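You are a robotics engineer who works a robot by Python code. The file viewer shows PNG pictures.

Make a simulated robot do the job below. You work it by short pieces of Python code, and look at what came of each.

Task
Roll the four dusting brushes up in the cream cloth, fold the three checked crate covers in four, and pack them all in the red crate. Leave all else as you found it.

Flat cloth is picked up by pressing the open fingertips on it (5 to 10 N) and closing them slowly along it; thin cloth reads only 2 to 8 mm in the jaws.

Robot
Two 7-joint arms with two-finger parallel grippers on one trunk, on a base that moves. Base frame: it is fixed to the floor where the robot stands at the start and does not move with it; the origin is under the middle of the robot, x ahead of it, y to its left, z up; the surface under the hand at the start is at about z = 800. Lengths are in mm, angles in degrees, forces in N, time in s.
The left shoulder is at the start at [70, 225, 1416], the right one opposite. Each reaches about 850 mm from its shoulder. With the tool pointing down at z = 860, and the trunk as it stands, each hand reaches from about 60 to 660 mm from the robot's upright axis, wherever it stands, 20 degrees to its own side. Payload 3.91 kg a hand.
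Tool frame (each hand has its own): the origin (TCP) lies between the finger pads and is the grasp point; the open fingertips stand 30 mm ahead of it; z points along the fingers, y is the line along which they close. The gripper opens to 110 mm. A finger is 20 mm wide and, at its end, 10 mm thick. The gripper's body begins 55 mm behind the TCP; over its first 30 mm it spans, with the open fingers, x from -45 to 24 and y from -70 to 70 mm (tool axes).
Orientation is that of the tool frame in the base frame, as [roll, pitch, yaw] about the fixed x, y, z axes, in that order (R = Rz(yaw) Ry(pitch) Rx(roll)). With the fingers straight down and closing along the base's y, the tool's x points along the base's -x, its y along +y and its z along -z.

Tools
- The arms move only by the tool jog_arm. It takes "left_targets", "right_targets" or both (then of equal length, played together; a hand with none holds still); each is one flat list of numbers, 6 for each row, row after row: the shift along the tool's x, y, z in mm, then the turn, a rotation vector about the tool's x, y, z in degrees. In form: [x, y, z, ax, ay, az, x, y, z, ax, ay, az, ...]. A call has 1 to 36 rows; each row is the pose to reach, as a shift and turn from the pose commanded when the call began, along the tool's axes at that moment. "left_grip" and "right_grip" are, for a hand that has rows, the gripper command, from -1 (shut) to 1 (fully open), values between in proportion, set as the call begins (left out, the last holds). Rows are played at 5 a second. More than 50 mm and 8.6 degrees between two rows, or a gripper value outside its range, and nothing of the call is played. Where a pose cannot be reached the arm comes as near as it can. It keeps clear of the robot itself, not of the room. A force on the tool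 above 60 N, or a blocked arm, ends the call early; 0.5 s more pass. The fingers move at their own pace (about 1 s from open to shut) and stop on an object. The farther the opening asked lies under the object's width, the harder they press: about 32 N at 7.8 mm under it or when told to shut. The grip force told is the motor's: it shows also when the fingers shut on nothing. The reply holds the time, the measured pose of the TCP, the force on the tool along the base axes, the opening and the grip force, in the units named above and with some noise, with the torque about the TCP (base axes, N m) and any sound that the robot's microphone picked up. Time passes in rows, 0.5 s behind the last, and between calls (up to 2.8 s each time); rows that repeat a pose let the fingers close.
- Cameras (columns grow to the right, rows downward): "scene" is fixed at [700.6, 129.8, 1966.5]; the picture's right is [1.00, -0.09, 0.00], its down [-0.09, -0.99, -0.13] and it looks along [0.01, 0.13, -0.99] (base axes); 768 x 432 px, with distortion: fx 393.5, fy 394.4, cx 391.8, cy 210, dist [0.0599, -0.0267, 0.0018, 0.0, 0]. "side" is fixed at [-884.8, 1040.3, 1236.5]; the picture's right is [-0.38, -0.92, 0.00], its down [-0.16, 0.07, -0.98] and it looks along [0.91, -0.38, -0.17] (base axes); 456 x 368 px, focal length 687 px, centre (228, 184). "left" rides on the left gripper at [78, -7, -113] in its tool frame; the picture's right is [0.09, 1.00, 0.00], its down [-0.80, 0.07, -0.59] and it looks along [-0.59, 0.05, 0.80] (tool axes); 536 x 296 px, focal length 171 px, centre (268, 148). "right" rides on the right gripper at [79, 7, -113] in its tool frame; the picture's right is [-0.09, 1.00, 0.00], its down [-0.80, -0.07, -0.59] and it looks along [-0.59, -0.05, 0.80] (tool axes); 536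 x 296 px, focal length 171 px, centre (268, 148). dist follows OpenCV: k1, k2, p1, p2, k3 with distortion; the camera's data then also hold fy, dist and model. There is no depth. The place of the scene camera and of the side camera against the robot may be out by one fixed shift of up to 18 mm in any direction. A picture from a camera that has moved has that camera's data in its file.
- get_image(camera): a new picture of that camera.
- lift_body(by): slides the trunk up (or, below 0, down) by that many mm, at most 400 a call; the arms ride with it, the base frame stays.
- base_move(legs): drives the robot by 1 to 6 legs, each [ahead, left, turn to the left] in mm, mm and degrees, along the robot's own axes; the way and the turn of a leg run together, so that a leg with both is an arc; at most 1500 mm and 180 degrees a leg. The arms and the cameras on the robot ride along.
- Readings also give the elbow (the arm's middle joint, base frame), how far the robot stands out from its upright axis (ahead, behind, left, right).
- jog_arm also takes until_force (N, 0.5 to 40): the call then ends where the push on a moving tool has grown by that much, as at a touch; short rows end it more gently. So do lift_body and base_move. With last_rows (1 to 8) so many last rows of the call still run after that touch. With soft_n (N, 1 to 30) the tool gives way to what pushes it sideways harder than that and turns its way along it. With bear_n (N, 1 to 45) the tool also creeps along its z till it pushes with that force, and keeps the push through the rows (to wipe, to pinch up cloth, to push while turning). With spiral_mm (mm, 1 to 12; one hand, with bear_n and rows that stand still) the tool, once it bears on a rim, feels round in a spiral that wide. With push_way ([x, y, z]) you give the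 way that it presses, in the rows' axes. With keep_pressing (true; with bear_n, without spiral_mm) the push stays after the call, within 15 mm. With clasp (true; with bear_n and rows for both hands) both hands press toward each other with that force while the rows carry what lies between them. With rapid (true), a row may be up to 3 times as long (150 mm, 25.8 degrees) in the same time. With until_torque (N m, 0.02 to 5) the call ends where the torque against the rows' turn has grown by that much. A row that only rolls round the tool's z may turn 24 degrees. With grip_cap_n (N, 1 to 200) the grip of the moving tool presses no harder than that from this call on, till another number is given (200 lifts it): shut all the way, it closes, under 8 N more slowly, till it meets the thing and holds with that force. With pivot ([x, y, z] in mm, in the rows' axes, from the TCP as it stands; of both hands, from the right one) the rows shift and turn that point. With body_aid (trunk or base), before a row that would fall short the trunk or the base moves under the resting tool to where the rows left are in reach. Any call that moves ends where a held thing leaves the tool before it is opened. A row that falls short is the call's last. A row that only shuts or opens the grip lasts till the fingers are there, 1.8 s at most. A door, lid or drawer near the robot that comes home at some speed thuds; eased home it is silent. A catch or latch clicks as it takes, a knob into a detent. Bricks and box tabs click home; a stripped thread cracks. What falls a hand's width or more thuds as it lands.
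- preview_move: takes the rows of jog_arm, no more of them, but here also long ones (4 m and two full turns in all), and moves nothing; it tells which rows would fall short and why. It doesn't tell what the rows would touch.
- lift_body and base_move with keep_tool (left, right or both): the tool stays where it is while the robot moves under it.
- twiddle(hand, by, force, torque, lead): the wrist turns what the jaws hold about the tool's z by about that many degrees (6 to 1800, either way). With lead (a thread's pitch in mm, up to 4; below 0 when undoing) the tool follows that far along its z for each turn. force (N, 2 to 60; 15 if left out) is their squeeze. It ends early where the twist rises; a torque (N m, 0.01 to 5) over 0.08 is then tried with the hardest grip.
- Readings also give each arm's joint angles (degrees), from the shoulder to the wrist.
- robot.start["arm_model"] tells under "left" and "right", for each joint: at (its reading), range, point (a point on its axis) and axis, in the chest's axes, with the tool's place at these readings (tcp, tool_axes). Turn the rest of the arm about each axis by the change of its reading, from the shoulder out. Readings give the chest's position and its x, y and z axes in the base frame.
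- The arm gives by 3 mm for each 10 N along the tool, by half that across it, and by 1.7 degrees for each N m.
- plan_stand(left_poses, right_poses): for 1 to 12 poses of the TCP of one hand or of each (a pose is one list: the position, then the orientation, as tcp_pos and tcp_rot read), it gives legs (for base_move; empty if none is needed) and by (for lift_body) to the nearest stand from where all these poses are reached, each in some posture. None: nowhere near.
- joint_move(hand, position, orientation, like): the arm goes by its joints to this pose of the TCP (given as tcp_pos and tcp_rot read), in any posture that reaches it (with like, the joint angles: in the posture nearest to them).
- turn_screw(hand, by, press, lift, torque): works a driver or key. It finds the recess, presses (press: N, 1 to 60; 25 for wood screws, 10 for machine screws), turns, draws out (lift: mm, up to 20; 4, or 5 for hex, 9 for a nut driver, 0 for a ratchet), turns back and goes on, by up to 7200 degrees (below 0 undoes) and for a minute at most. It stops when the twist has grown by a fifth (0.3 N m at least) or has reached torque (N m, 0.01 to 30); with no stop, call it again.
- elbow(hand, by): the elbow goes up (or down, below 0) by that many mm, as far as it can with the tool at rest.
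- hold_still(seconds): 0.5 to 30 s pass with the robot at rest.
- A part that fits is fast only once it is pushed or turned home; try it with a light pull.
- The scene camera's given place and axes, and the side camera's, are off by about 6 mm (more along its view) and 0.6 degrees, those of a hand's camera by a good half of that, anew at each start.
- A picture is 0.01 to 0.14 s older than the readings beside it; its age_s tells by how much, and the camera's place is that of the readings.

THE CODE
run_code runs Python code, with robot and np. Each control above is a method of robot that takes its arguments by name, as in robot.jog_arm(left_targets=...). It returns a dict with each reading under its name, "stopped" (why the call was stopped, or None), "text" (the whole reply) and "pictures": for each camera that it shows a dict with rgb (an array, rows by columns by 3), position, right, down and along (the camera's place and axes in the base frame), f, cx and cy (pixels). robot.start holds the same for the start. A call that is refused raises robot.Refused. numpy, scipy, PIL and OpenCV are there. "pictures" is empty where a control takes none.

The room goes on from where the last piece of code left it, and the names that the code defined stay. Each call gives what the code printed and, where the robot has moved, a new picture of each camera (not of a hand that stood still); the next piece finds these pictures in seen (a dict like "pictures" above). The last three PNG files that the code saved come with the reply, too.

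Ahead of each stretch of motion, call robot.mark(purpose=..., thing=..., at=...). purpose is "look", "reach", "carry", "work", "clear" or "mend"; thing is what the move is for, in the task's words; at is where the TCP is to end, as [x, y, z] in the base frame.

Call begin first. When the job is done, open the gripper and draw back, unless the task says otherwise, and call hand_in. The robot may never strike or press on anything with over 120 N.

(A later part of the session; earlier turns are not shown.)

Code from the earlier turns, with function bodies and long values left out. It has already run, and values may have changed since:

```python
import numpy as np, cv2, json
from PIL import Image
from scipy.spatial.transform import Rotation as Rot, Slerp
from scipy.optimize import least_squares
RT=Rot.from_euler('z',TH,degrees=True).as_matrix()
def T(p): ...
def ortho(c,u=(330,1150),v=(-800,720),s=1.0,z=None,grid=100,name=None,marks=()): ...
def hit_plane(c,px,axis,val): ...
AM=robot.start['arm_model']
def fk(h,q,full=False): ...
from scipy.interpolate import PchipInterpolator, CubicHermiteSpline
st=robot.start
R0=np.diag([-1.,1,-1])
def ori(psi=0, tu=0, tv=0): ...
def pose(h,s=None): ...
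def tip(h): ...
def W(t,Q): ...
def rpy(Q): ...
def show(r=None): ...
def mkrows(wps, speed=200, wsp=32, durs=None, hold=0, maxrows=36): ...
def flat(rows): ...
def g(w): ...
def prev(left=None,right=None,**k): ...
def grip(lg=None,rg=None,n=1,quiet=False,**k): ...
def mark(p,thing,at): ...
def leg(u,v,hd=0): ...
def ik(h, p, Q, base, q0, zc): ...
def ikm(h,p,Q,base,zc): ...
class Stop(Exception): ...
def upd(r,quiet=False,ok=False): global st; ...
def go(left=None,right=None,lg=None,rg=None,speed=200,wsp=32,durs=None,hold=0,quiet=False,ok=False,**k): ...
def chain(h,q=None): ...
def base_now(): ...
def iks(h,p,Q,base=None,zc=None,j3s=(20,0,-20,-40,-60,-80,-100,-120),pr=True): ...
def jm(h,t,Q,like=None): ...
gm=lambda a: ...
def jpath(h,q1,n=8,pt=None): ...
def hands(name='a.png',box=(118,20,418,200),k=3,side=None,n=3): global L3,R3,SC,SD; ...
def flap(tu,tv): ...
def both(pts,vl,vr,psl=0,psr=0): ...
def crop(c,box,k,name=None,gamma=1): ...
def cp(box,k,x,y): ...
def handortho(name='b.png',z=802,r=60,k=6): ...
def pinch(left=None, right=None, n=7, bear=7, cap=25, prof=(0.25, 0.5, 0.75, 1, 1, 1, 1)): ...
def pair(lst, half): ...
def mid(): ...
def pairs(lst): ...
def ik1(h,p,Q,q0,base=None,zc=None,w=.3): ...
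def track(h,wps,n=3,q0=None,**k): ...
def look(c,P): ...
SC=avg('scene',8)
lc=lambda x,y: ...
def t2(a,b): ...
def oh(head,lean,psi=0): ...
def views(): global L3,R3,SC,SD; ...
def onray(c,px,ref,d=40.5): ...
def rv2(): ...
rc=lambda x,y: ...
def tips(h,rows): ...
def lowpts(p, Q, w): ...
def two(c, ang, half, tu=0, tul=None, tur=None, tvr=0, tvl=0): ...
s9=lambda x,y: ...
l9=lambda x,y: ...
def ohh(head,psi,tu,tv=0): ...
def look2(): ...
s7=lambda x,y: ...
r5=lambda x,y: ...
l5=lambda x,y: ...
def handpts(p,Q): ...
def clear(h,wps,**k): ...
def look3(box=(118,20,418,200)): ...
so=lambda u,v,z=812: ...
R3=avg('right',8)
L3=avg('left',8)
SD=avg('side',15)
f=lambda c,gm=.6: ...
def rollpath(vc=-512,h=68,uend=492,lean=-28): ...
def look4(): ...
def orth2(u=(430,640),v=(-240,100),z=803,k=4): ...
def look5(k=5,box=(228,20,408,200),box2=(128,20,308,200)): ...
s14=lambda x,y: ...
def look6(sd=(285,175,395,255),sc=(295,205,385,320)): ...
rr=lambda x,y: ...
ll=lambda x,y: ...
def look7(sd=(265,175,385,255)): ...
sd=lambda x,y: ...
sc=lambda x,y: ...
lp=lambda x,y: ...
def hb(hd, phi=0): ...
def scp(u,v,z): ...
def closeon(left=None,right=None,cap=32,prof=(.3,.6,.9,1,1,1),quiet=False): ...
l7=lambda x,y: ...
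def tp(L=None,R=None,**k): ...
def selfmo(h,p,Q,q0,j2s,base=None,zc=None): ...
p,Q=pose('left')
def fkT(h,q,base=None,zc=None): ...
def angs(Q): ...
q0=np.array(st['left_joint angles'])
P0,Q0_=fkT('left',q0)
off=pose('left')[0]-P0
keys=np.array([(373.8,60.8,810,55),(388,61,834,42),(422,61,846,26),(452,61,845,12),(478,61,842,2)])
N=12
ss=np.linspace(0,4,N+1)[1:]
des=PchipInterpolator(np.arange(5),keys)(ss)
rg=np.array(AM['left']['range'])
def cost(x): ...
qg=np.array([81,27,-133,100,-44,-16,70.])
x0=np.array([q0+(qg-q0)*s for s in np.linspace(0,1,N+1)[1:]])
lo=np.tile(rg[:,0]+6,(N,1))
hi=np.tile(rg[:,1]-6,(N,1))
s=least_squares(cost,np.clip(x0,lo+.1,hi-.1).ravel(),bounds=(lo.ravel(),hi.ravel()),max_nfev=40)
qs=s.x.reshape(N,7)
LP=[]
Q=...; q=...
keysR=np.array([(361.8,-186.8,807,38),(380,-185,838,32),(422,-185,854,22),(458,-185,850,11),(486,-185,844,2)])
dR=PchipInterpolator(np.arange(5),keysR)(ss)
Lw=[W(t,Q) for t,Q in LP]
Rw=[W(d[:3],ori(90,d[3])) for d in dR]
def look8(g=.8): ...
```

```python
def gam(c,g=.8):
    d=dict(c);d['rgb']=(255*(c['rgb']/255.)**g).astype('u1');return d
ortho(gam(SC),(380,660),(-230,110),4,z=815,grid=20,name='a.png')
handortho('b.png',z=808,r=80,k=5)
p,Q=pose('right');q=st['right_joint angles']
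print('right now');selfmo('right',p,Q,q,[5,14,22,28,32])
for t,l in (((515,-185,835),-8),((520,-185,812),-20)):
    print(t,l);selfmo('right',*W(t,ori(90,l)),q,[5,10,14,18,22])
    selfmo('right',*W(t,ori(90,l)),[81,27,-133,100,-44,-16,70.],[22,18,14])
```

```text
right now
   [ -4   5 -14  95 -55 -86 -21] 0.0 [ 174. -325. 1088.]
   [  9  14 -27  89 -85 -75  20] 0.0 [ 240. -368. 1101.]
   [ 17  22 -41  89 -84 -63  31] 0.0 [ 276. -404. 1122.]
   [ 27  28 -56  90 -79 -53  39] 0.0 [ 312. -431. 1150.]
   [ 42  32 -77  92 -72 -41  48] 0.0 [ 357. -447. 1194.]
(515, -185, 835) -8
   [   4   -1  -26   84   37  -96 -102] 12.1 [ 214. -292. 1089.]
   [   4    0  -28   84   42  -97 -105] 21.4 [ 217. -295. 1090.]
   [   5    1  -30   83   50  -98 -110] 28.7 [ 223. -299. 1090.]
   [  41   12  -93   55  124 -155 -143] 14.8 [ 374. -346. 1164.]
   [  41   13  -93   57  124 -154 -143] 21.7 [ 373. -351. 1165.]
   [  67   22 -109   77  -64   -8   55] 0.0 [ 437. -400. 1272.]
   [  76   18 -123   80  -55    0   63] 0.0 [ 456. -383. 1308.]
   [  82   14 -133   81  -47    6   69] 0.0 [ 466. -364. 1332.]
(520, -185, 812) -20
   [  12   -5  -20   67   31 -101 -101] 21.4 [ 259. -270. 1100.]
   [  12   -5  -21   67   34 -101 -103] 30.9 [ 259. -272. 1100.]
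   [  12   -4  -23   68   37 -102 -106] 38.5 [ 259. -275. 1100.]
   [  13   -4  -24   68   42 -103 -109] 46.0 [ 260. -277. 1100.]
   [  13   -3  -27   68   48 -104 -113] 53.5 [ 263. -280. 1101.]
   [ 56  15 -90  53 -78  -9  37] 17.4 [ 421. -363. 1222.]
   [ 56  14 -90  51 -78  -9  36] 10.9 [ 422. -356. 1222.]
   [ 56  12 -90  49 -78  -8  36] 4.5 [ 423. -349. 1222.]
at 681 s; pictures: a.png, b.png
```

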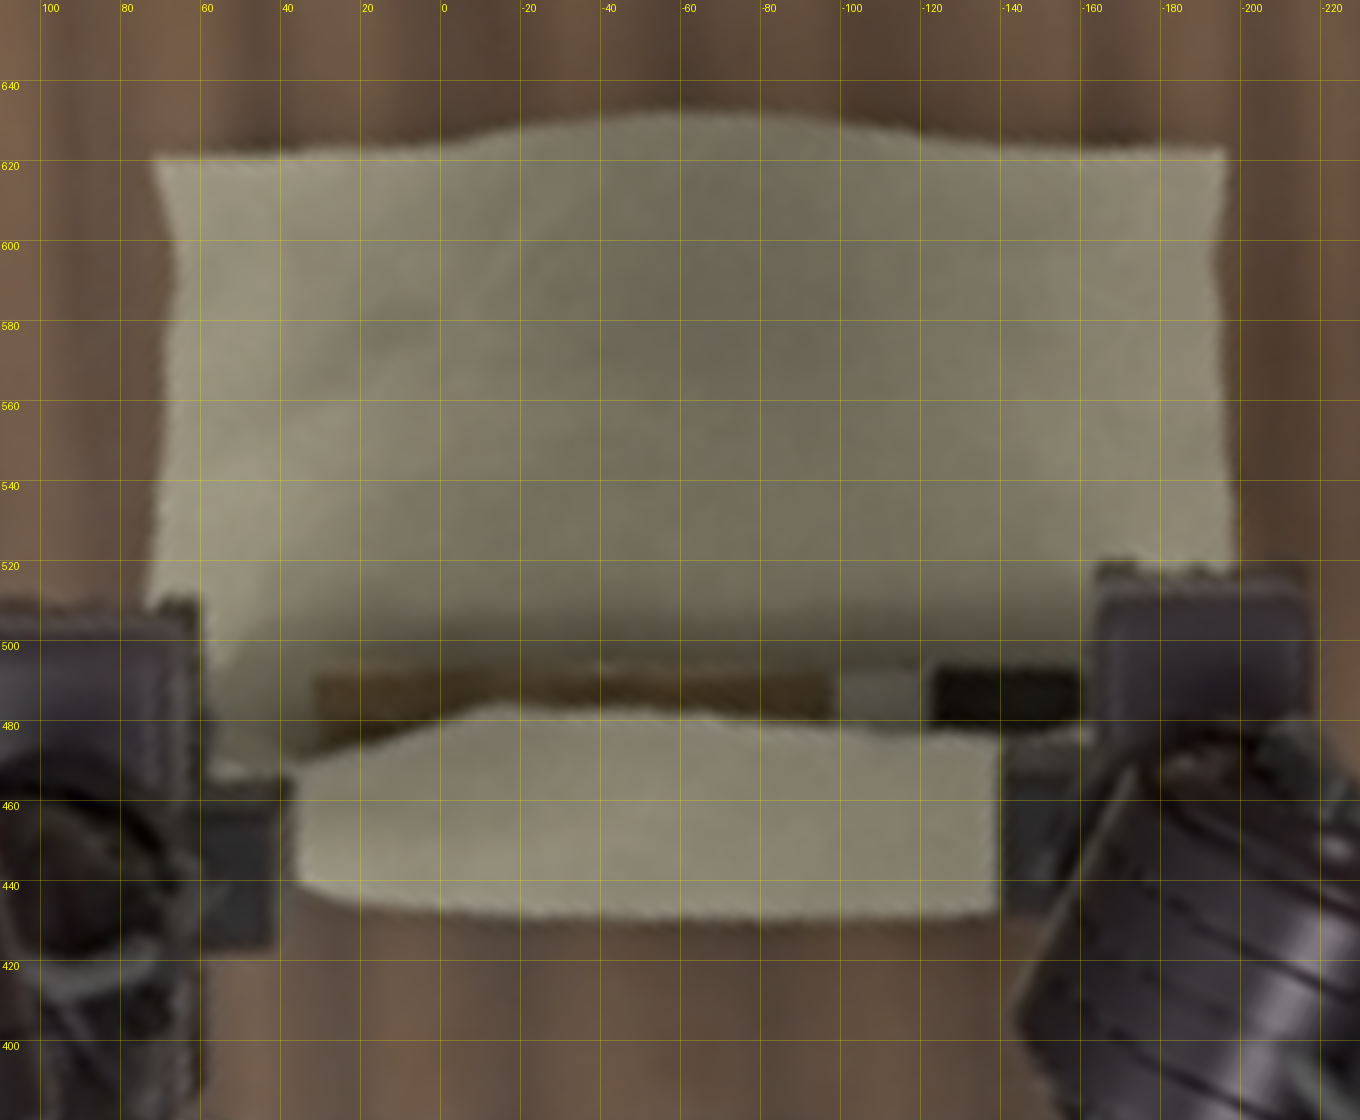

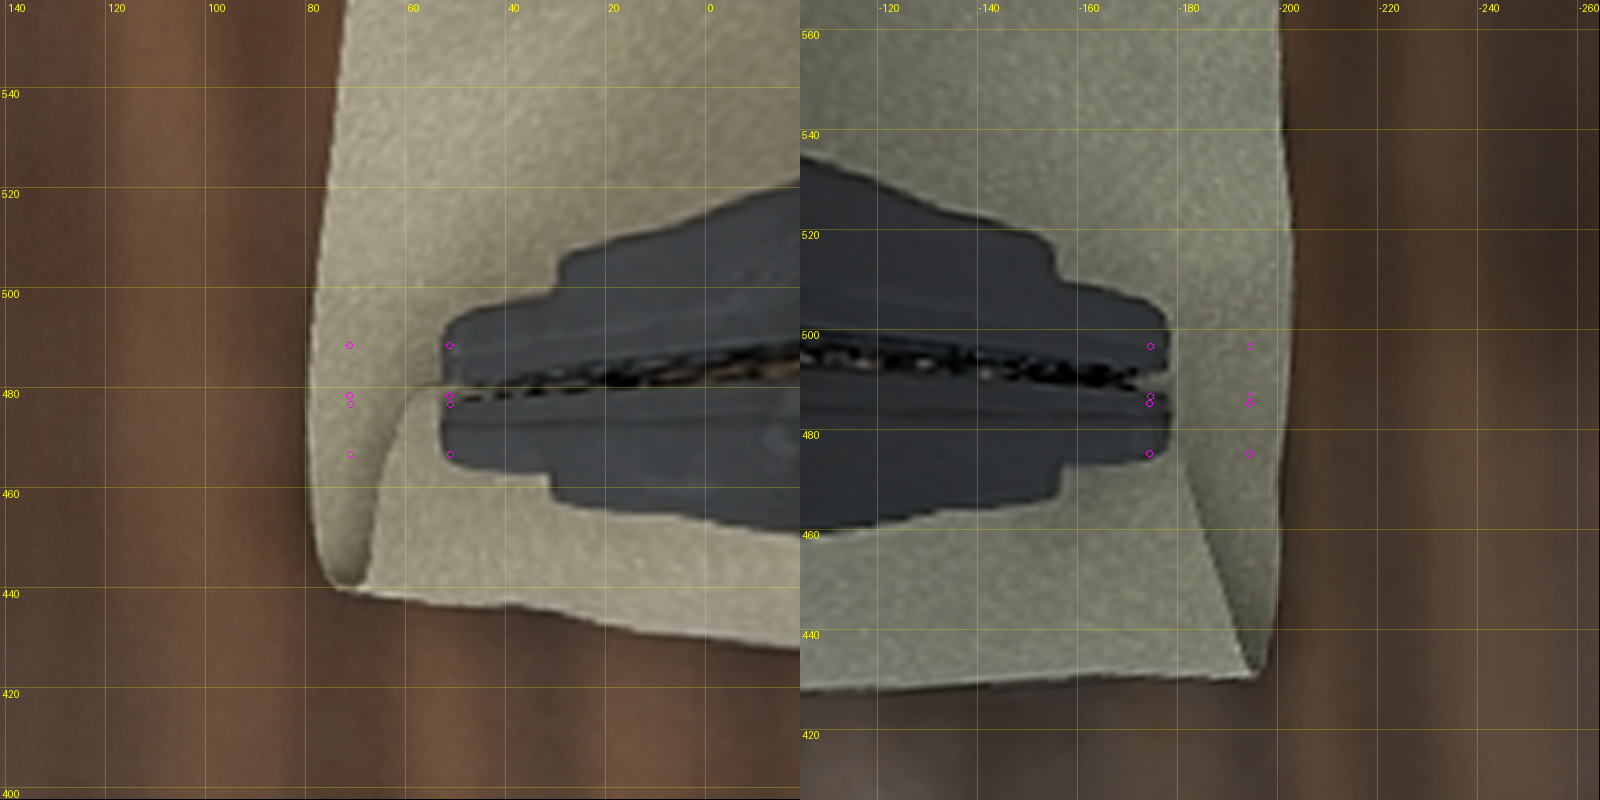

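```python
upd(robot.elbow(hand='right',by=150))
Lw=[W((497,61,837),ori(-90,-3)),W((508,61,824),ori(-90,-9)),W((510,61,811),ori(-90,-14))]
Rw=[W((503,-185,838),ori(90,-3)),W((513,-185,824),ori(90,-9)),W((514,-185,811),ori(90,-14))]
print(tp(Lw,Rw,durs=[.5,.4,.5]))
```

```text
left tip [477.8  60.9 841. ] z [   4   -1 -100] x [  0 100  -1] w 1.8 gf 32.4 F [ 1.8 -2.1 -1.2] q [  82   27 -133  101  -44  -17   70] elb [ 447.  270. 1336.]
right tip [ 486.5 -184.4  843.7] z [   4    0 -100] x [  -1 -100    0] w 1.5 gf 31.8 F [-0.8  0.5  0.4] q [  4   9 -18  90 -82 -81  10] elb [ 214. -342. 1092.]
t 682.5 base [108.2 -77. ] -0.3 chest z 1387.0 stopped None
['right hand out of reach, approached as far as the arm can: row 1', 'stops so far: 4']
(7, 'every row is in reach')
at 683 s; pictures: scene, side
```

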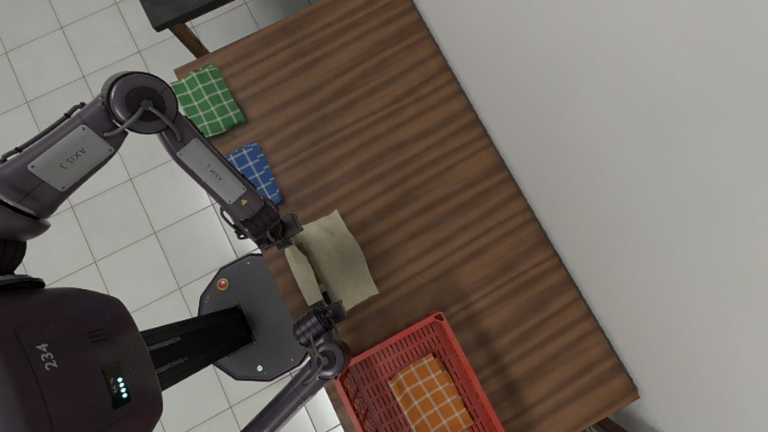

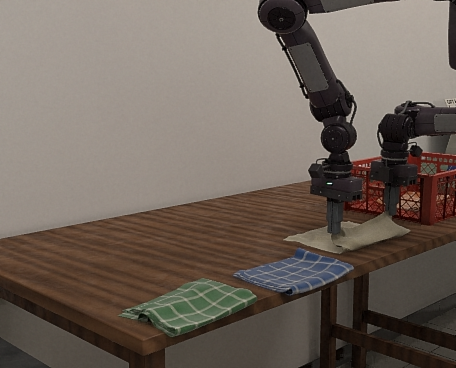

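```python
Lw=[W((497,61,837),ori(-90,-2)),W((508,61,824),ori(-90,-6)),W((510,61,811),ori(-90,-9))]
Rw=[W((503,-185,838),ori(90,3)),W((513,-185,824),ori(90,2)),W((514,-185,811),ori(90,0))]
track('right',Rw,n=1)
mark('work','roll the brushes up in the cream cloth',Lw[-1][0])
go(Lw,Rw,durs=[.5,.45,.6])
look8()
ortho(gam(SC),(380,660),(-230,110),4,z=815,grid=20,name='b.png')
```

```text
r [  7  12 -23  87 -75 -77   7] 0.0 [ 232. -356. 1096.]
r [ 10  13 -25  83 -71 -74   4] 0.0 [ 246. -361. 1100.]
r [ 12  12 -26  78 -69 -73   2] 0.0 [ 254. -358. 1101.]
left tip [510.3  60.5 812.4] z [-15   1 -99] x [  0 100   1] w 1.8 gf 32.0 F [ 2.2 -2.6  3.7] q [  74   22 -124   78  -53    0   59] elb [ 447.  243. 1297.]
right tip [ 513.1 -184.7  811.5] z [   0    0 -100] x [   1 -100    0] w 1.5 gf 31.8 F [0.1 0.1 1.3] q [  9  11 -23  80 -66 -76  -3] elb [ 240. -350. 1099.]
t 684.8 base [108.2 -77. ] -0.3 chest z 1388.0 stopped None
["left joints allow a turn about the tool's z of: [240.0, -130.0]", "right joints allow a turn about the tool's z of: [260.0, -250.0]", 'stops so far: 4']
at 685 s; pictures: scene, right, left, side, a.png, h.png, b.png
```

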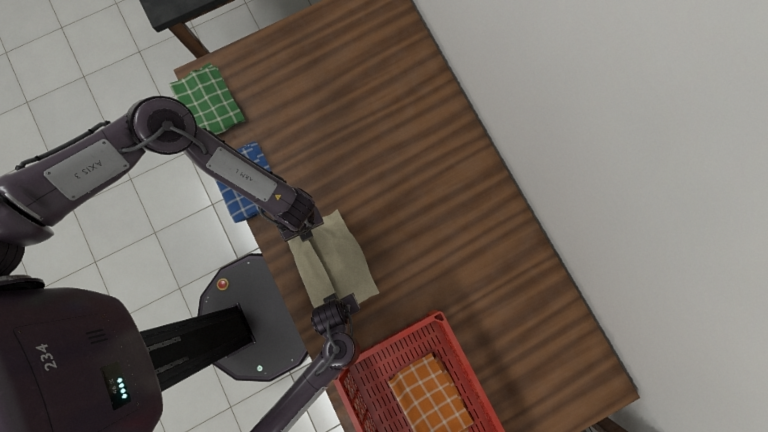

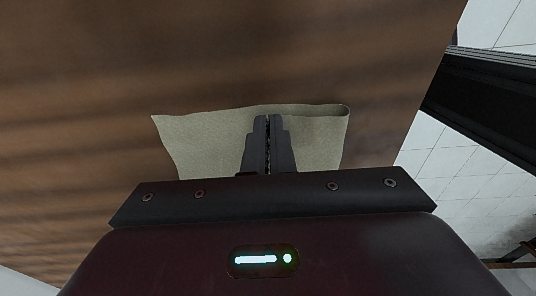

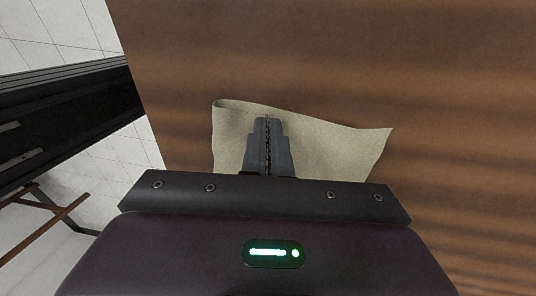

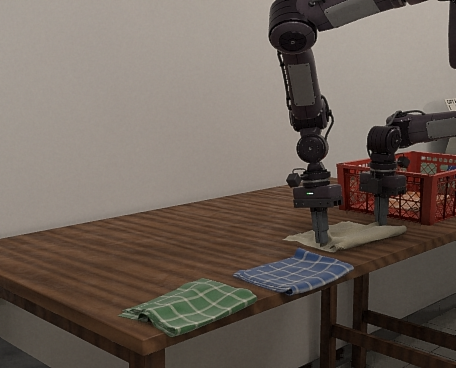

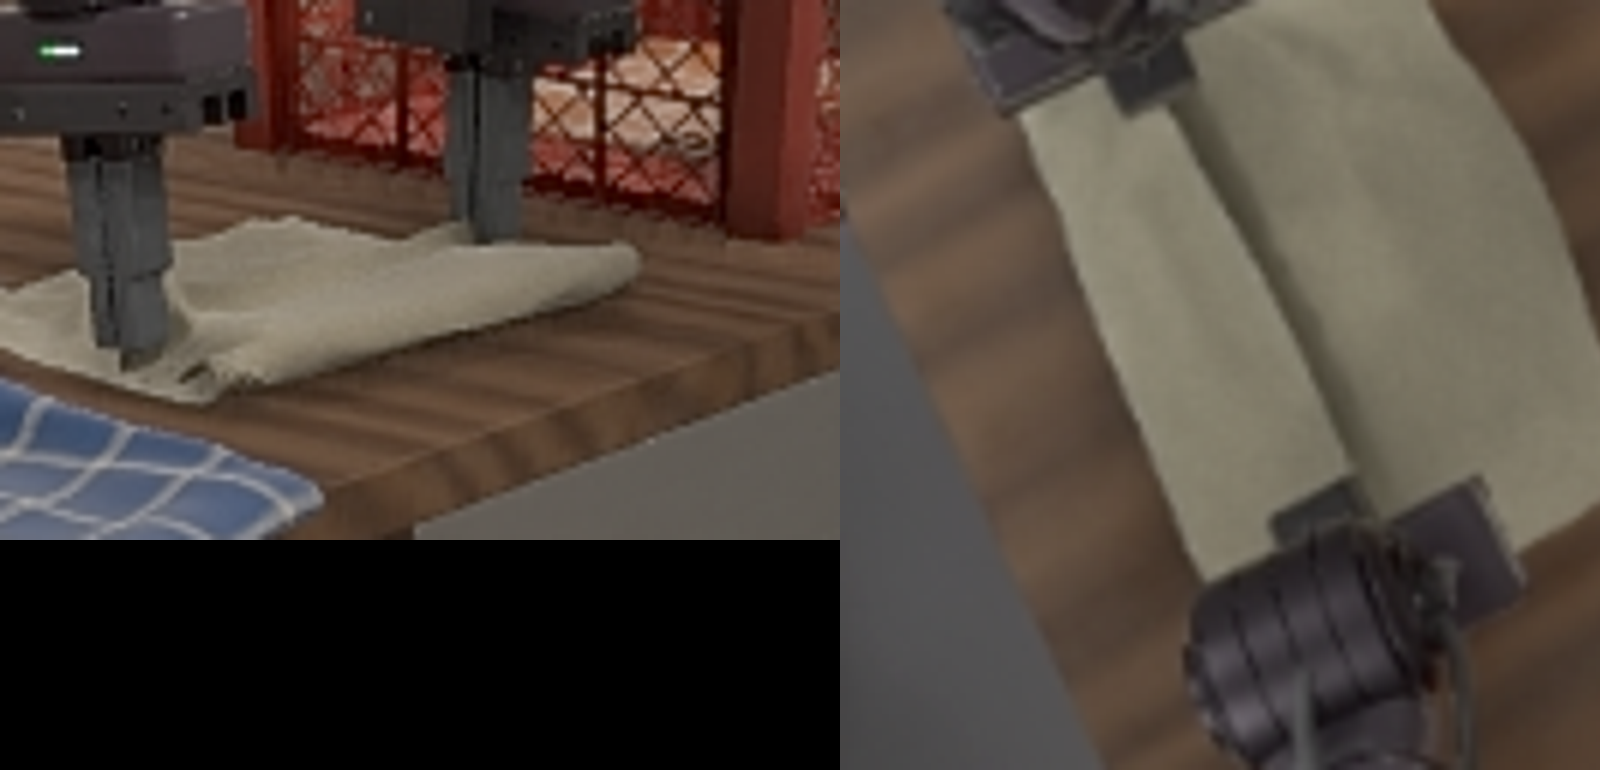

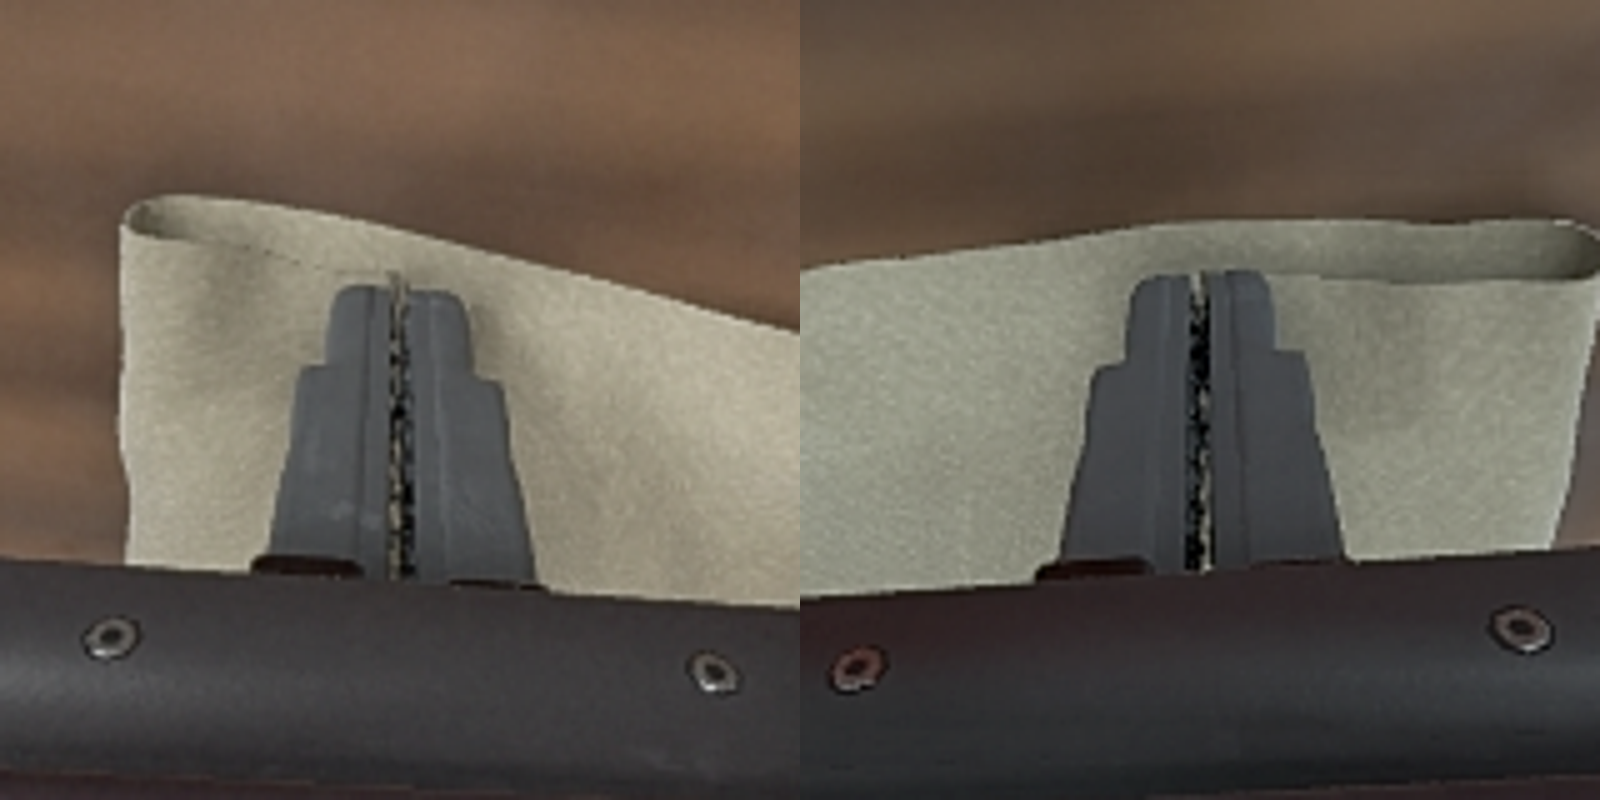

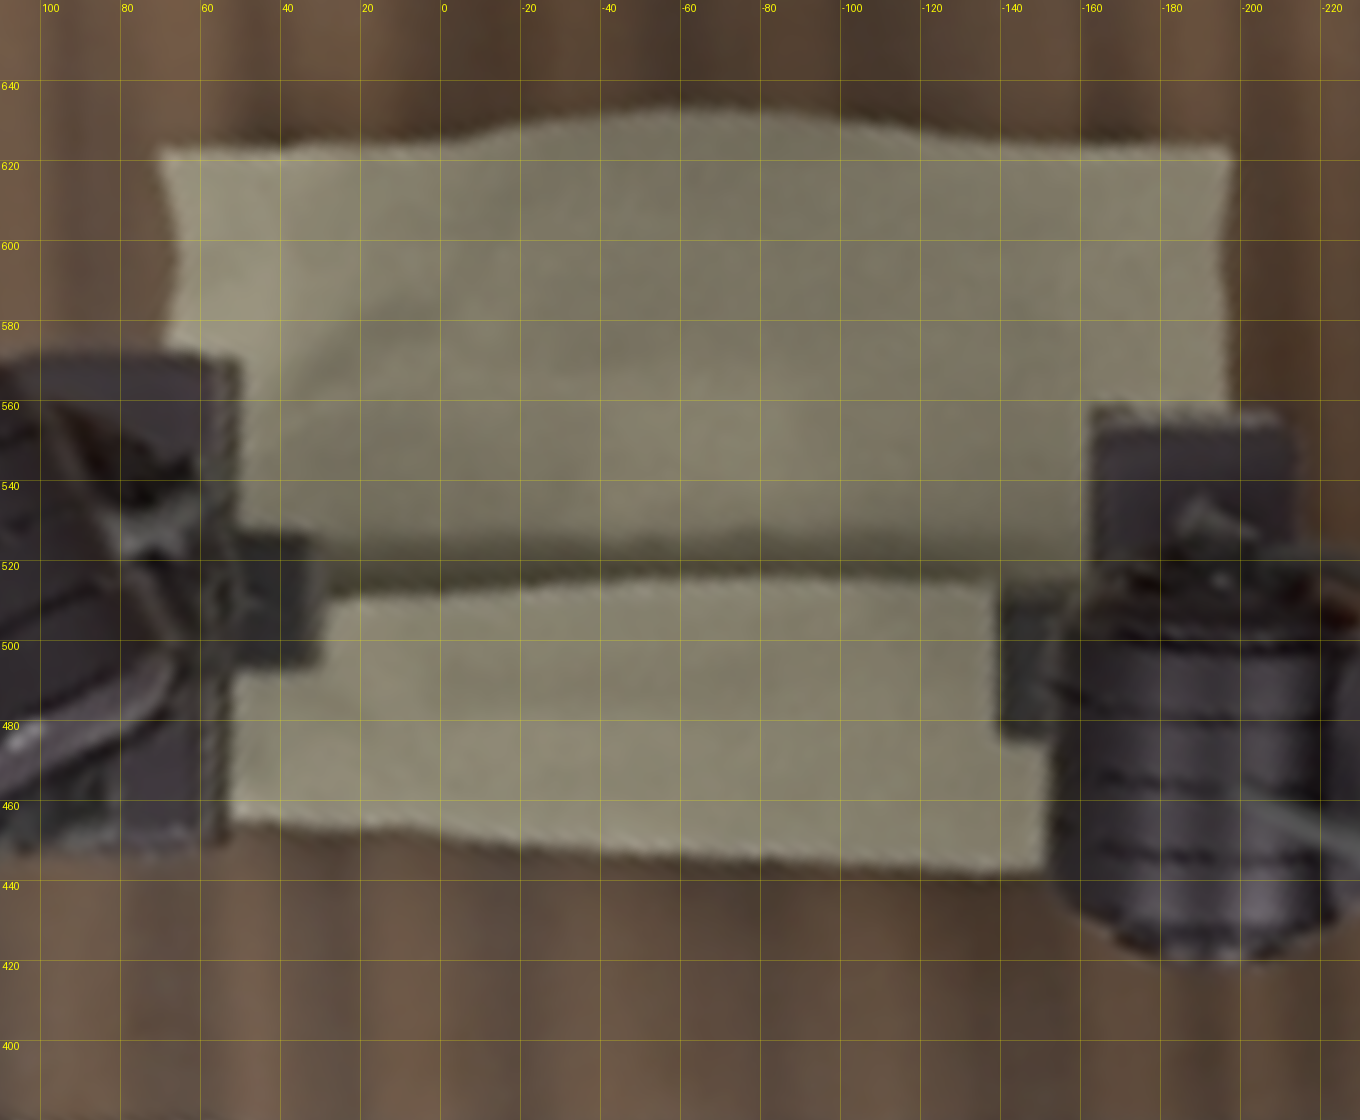

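```python
mark('clear','cream cloth hem',(520,57,870))
Lw=[W((511,60.5,812),ori(-90,-9)),W((516,60,822),ori(-90,-7)),W((535,58,852),ori(-90,-2)),W((580,55,848),ori(-90,1)),W((603,53,818),ori(-90,0))]
Rw=[W((514,-185,811.5),ori(90,0)),W((518,-185,822),ori(90,1)),W((537,-185,852),ori(90,4)),W((582,-184,848),ori(90,3)),W((605,-183,818),ori(90,0))]
track('right',Rw,n=1)
go(Lw,Rw,lg=38,rg=38,durs=[.7,.3,.35,.35,.55])
look8()
handortho('b.png',z=802,r=60,k=6)
```

```text
r [  9  10 -23  79 -66 -76  -3] 0.0 [ 244. -350. 1098.]
r [  9  10 -22  81 -68 -77  -2] 0.0 [ 243. -348. 1098.]
r [  9   7 -17  84 -72 -81  -1] 0.0 [ 244. -335. 1096.]
r [ 18   7 -19  73 -68 -78  -6] 0.0 [ 288. -332. 1110.]
r [ 25   6 -24  59 -59 -72 -13] 0.0 [ 322. -329. 1126.]
left tip [602.4  53.5 816.5] z [   0    0 -100] x [  0 100   0] w 37.8 gf 0.0 F [ 2.8 -1.6  0.9] q [  74   17 -124   66  -49    0   54] elb [ 455.  218. 1299.]
right tip [ 605.9 -183.2  817.6] z [   0    0 -100] x [   0 -100    0] w 37.6 gf 0.0 F [-0.1  1.1  1.1] q [ 24   6 -23  61 -59 -73 -14] elb [ 315. -327. 1123.]
t 688.6 base [108.2 -77. ] -0.3 chest z 1387.8 stopped None
["left joints allow a turn about the tool's z of: [240.0, -280.0]", "right joints allow a turn about the tool's z of: [190.0, -240.0]", 'stops so far: 4']
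at 689 s; pictures: scene, right, left, side, a.png, h.png, b.png
```

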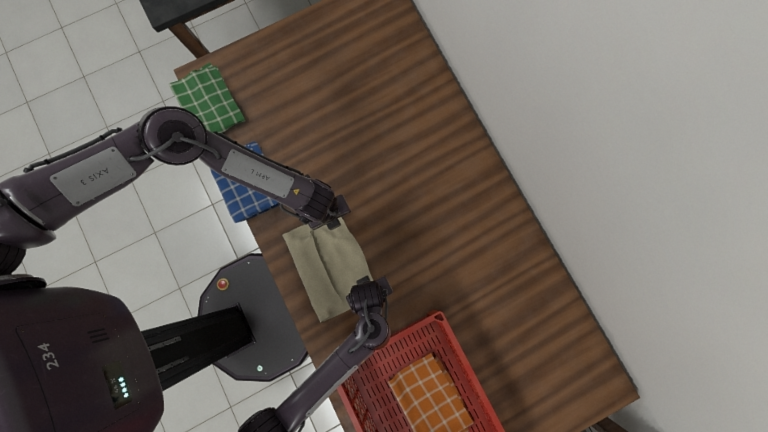

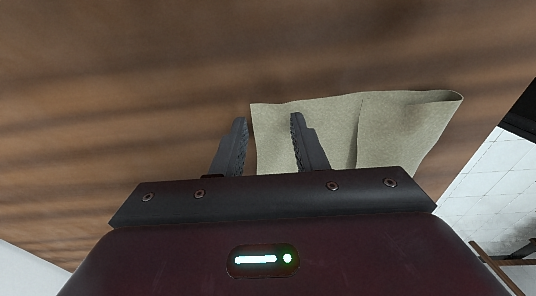

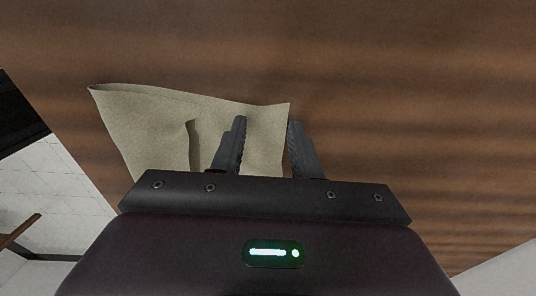

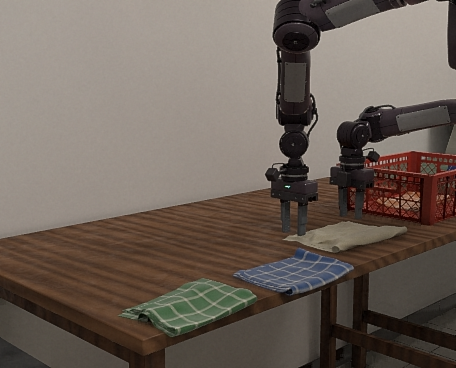

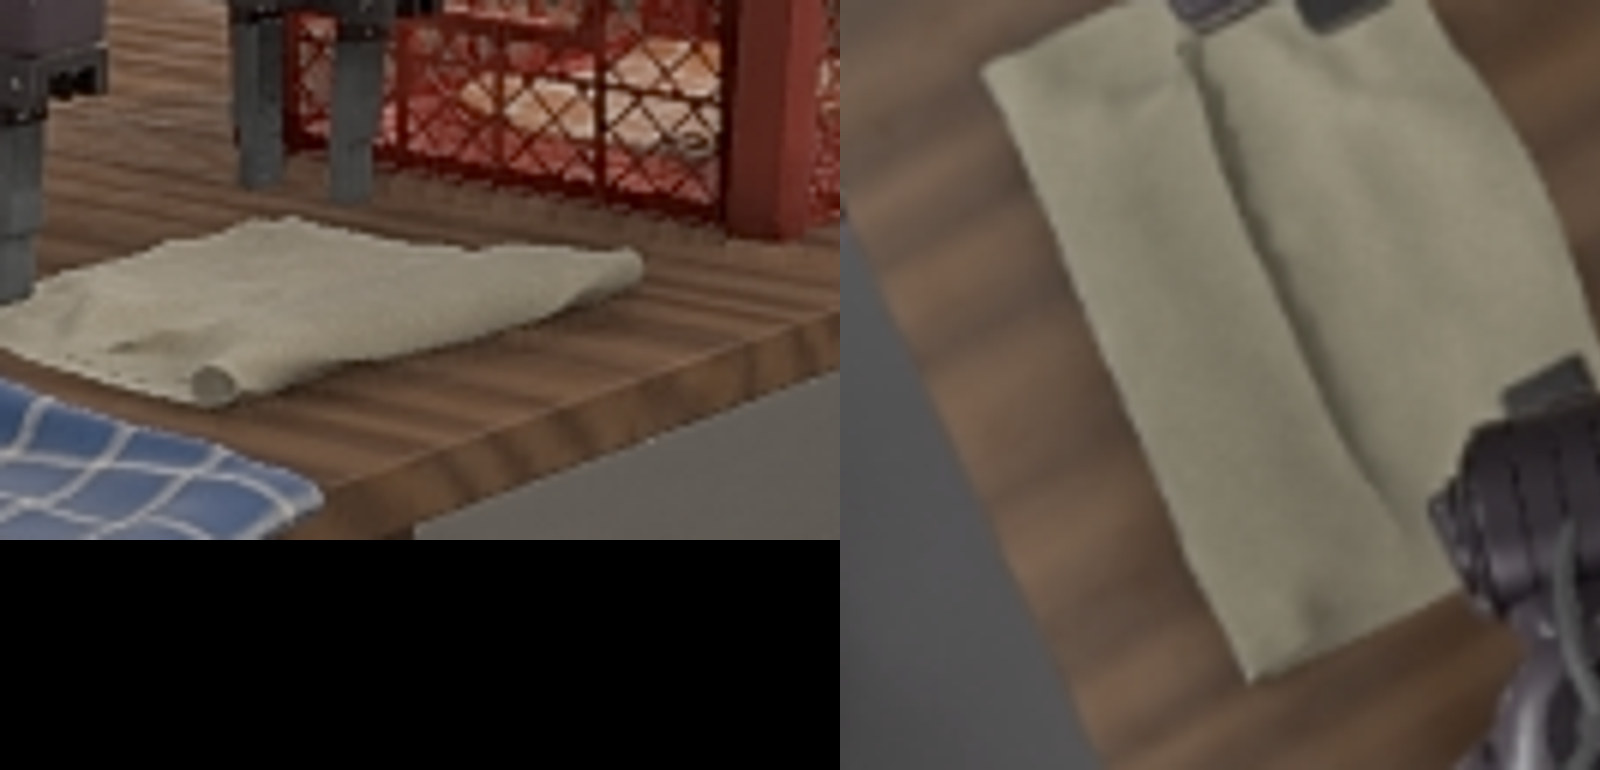

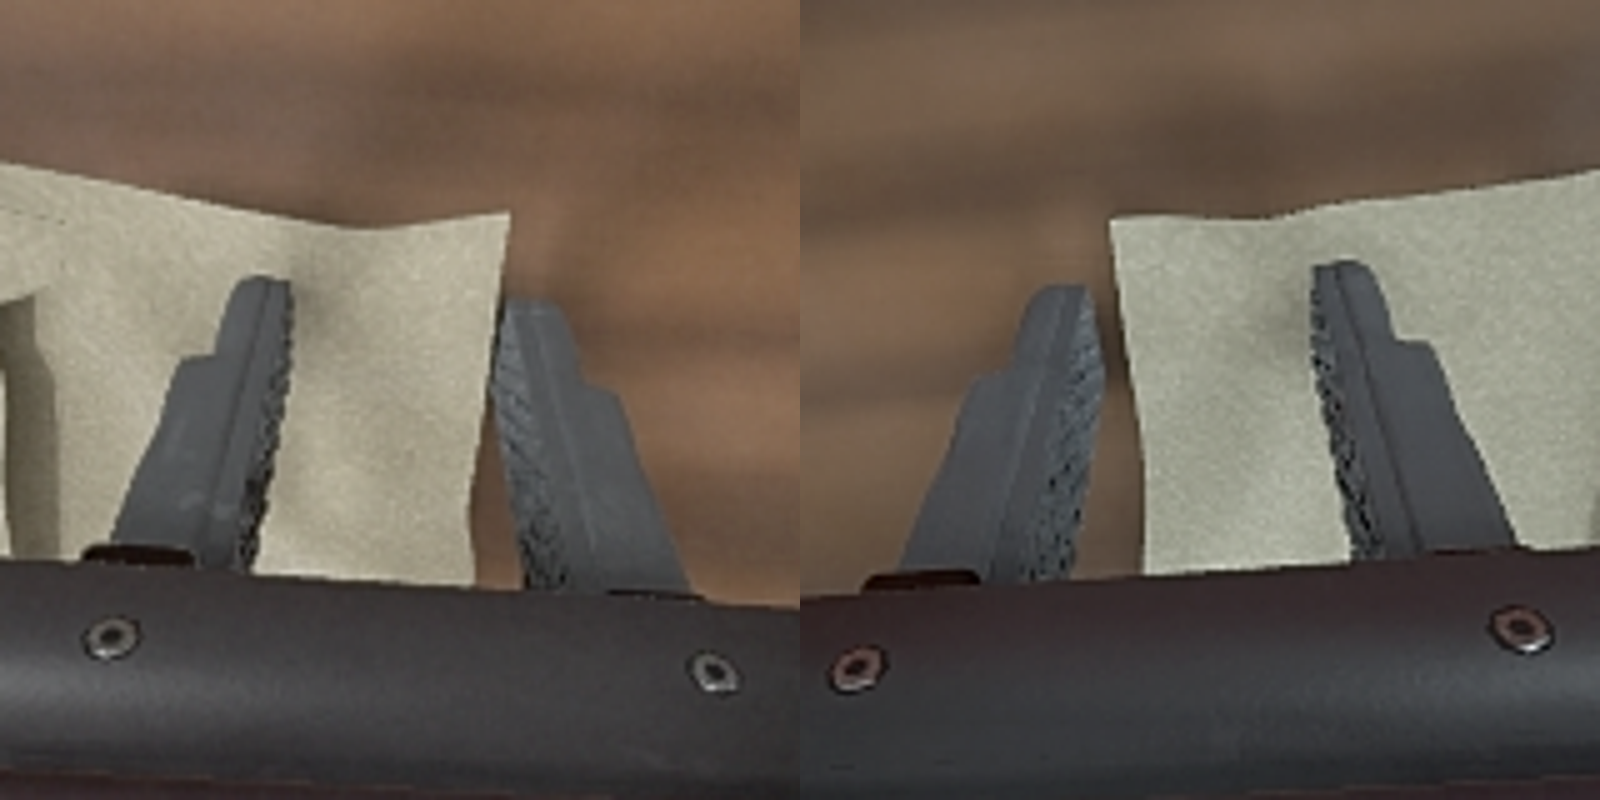

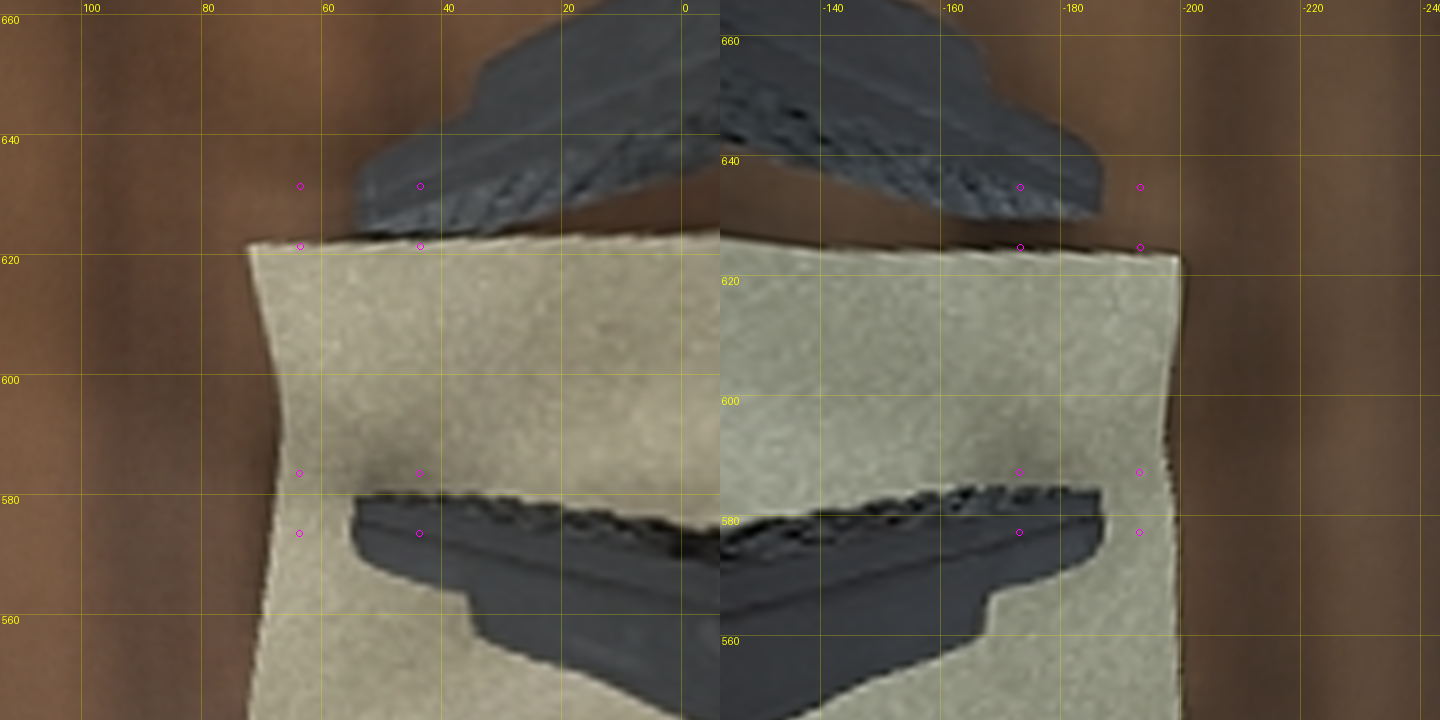

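```python
a=ortho(gam(SC),(400,640),(-220,100),4,z=812,grid=20)
def stretch(I,lo=70,hi=165):
    x=np.asarray(I).astype(float);return Image.fromarray(np.clip((x-lo)/(hi-lo)*255,0,255).astype('u1'))
stretch(a).save('a.png')
I=Image.new('RGB',(1600,1200))
I.paste(ortho(L3,(420,640),(-60,100),5,z=806,grid=20),(0,0));I.paste(ortho(R3,(420,640),(-220,-60),5,z=806,grid=20),(800,0));I.save('b.png')
crop(SD,(275,205,420,265),10,'c.png',.7)
```

```text
at 689 s; pictures: a.png, b.png, c.png
```

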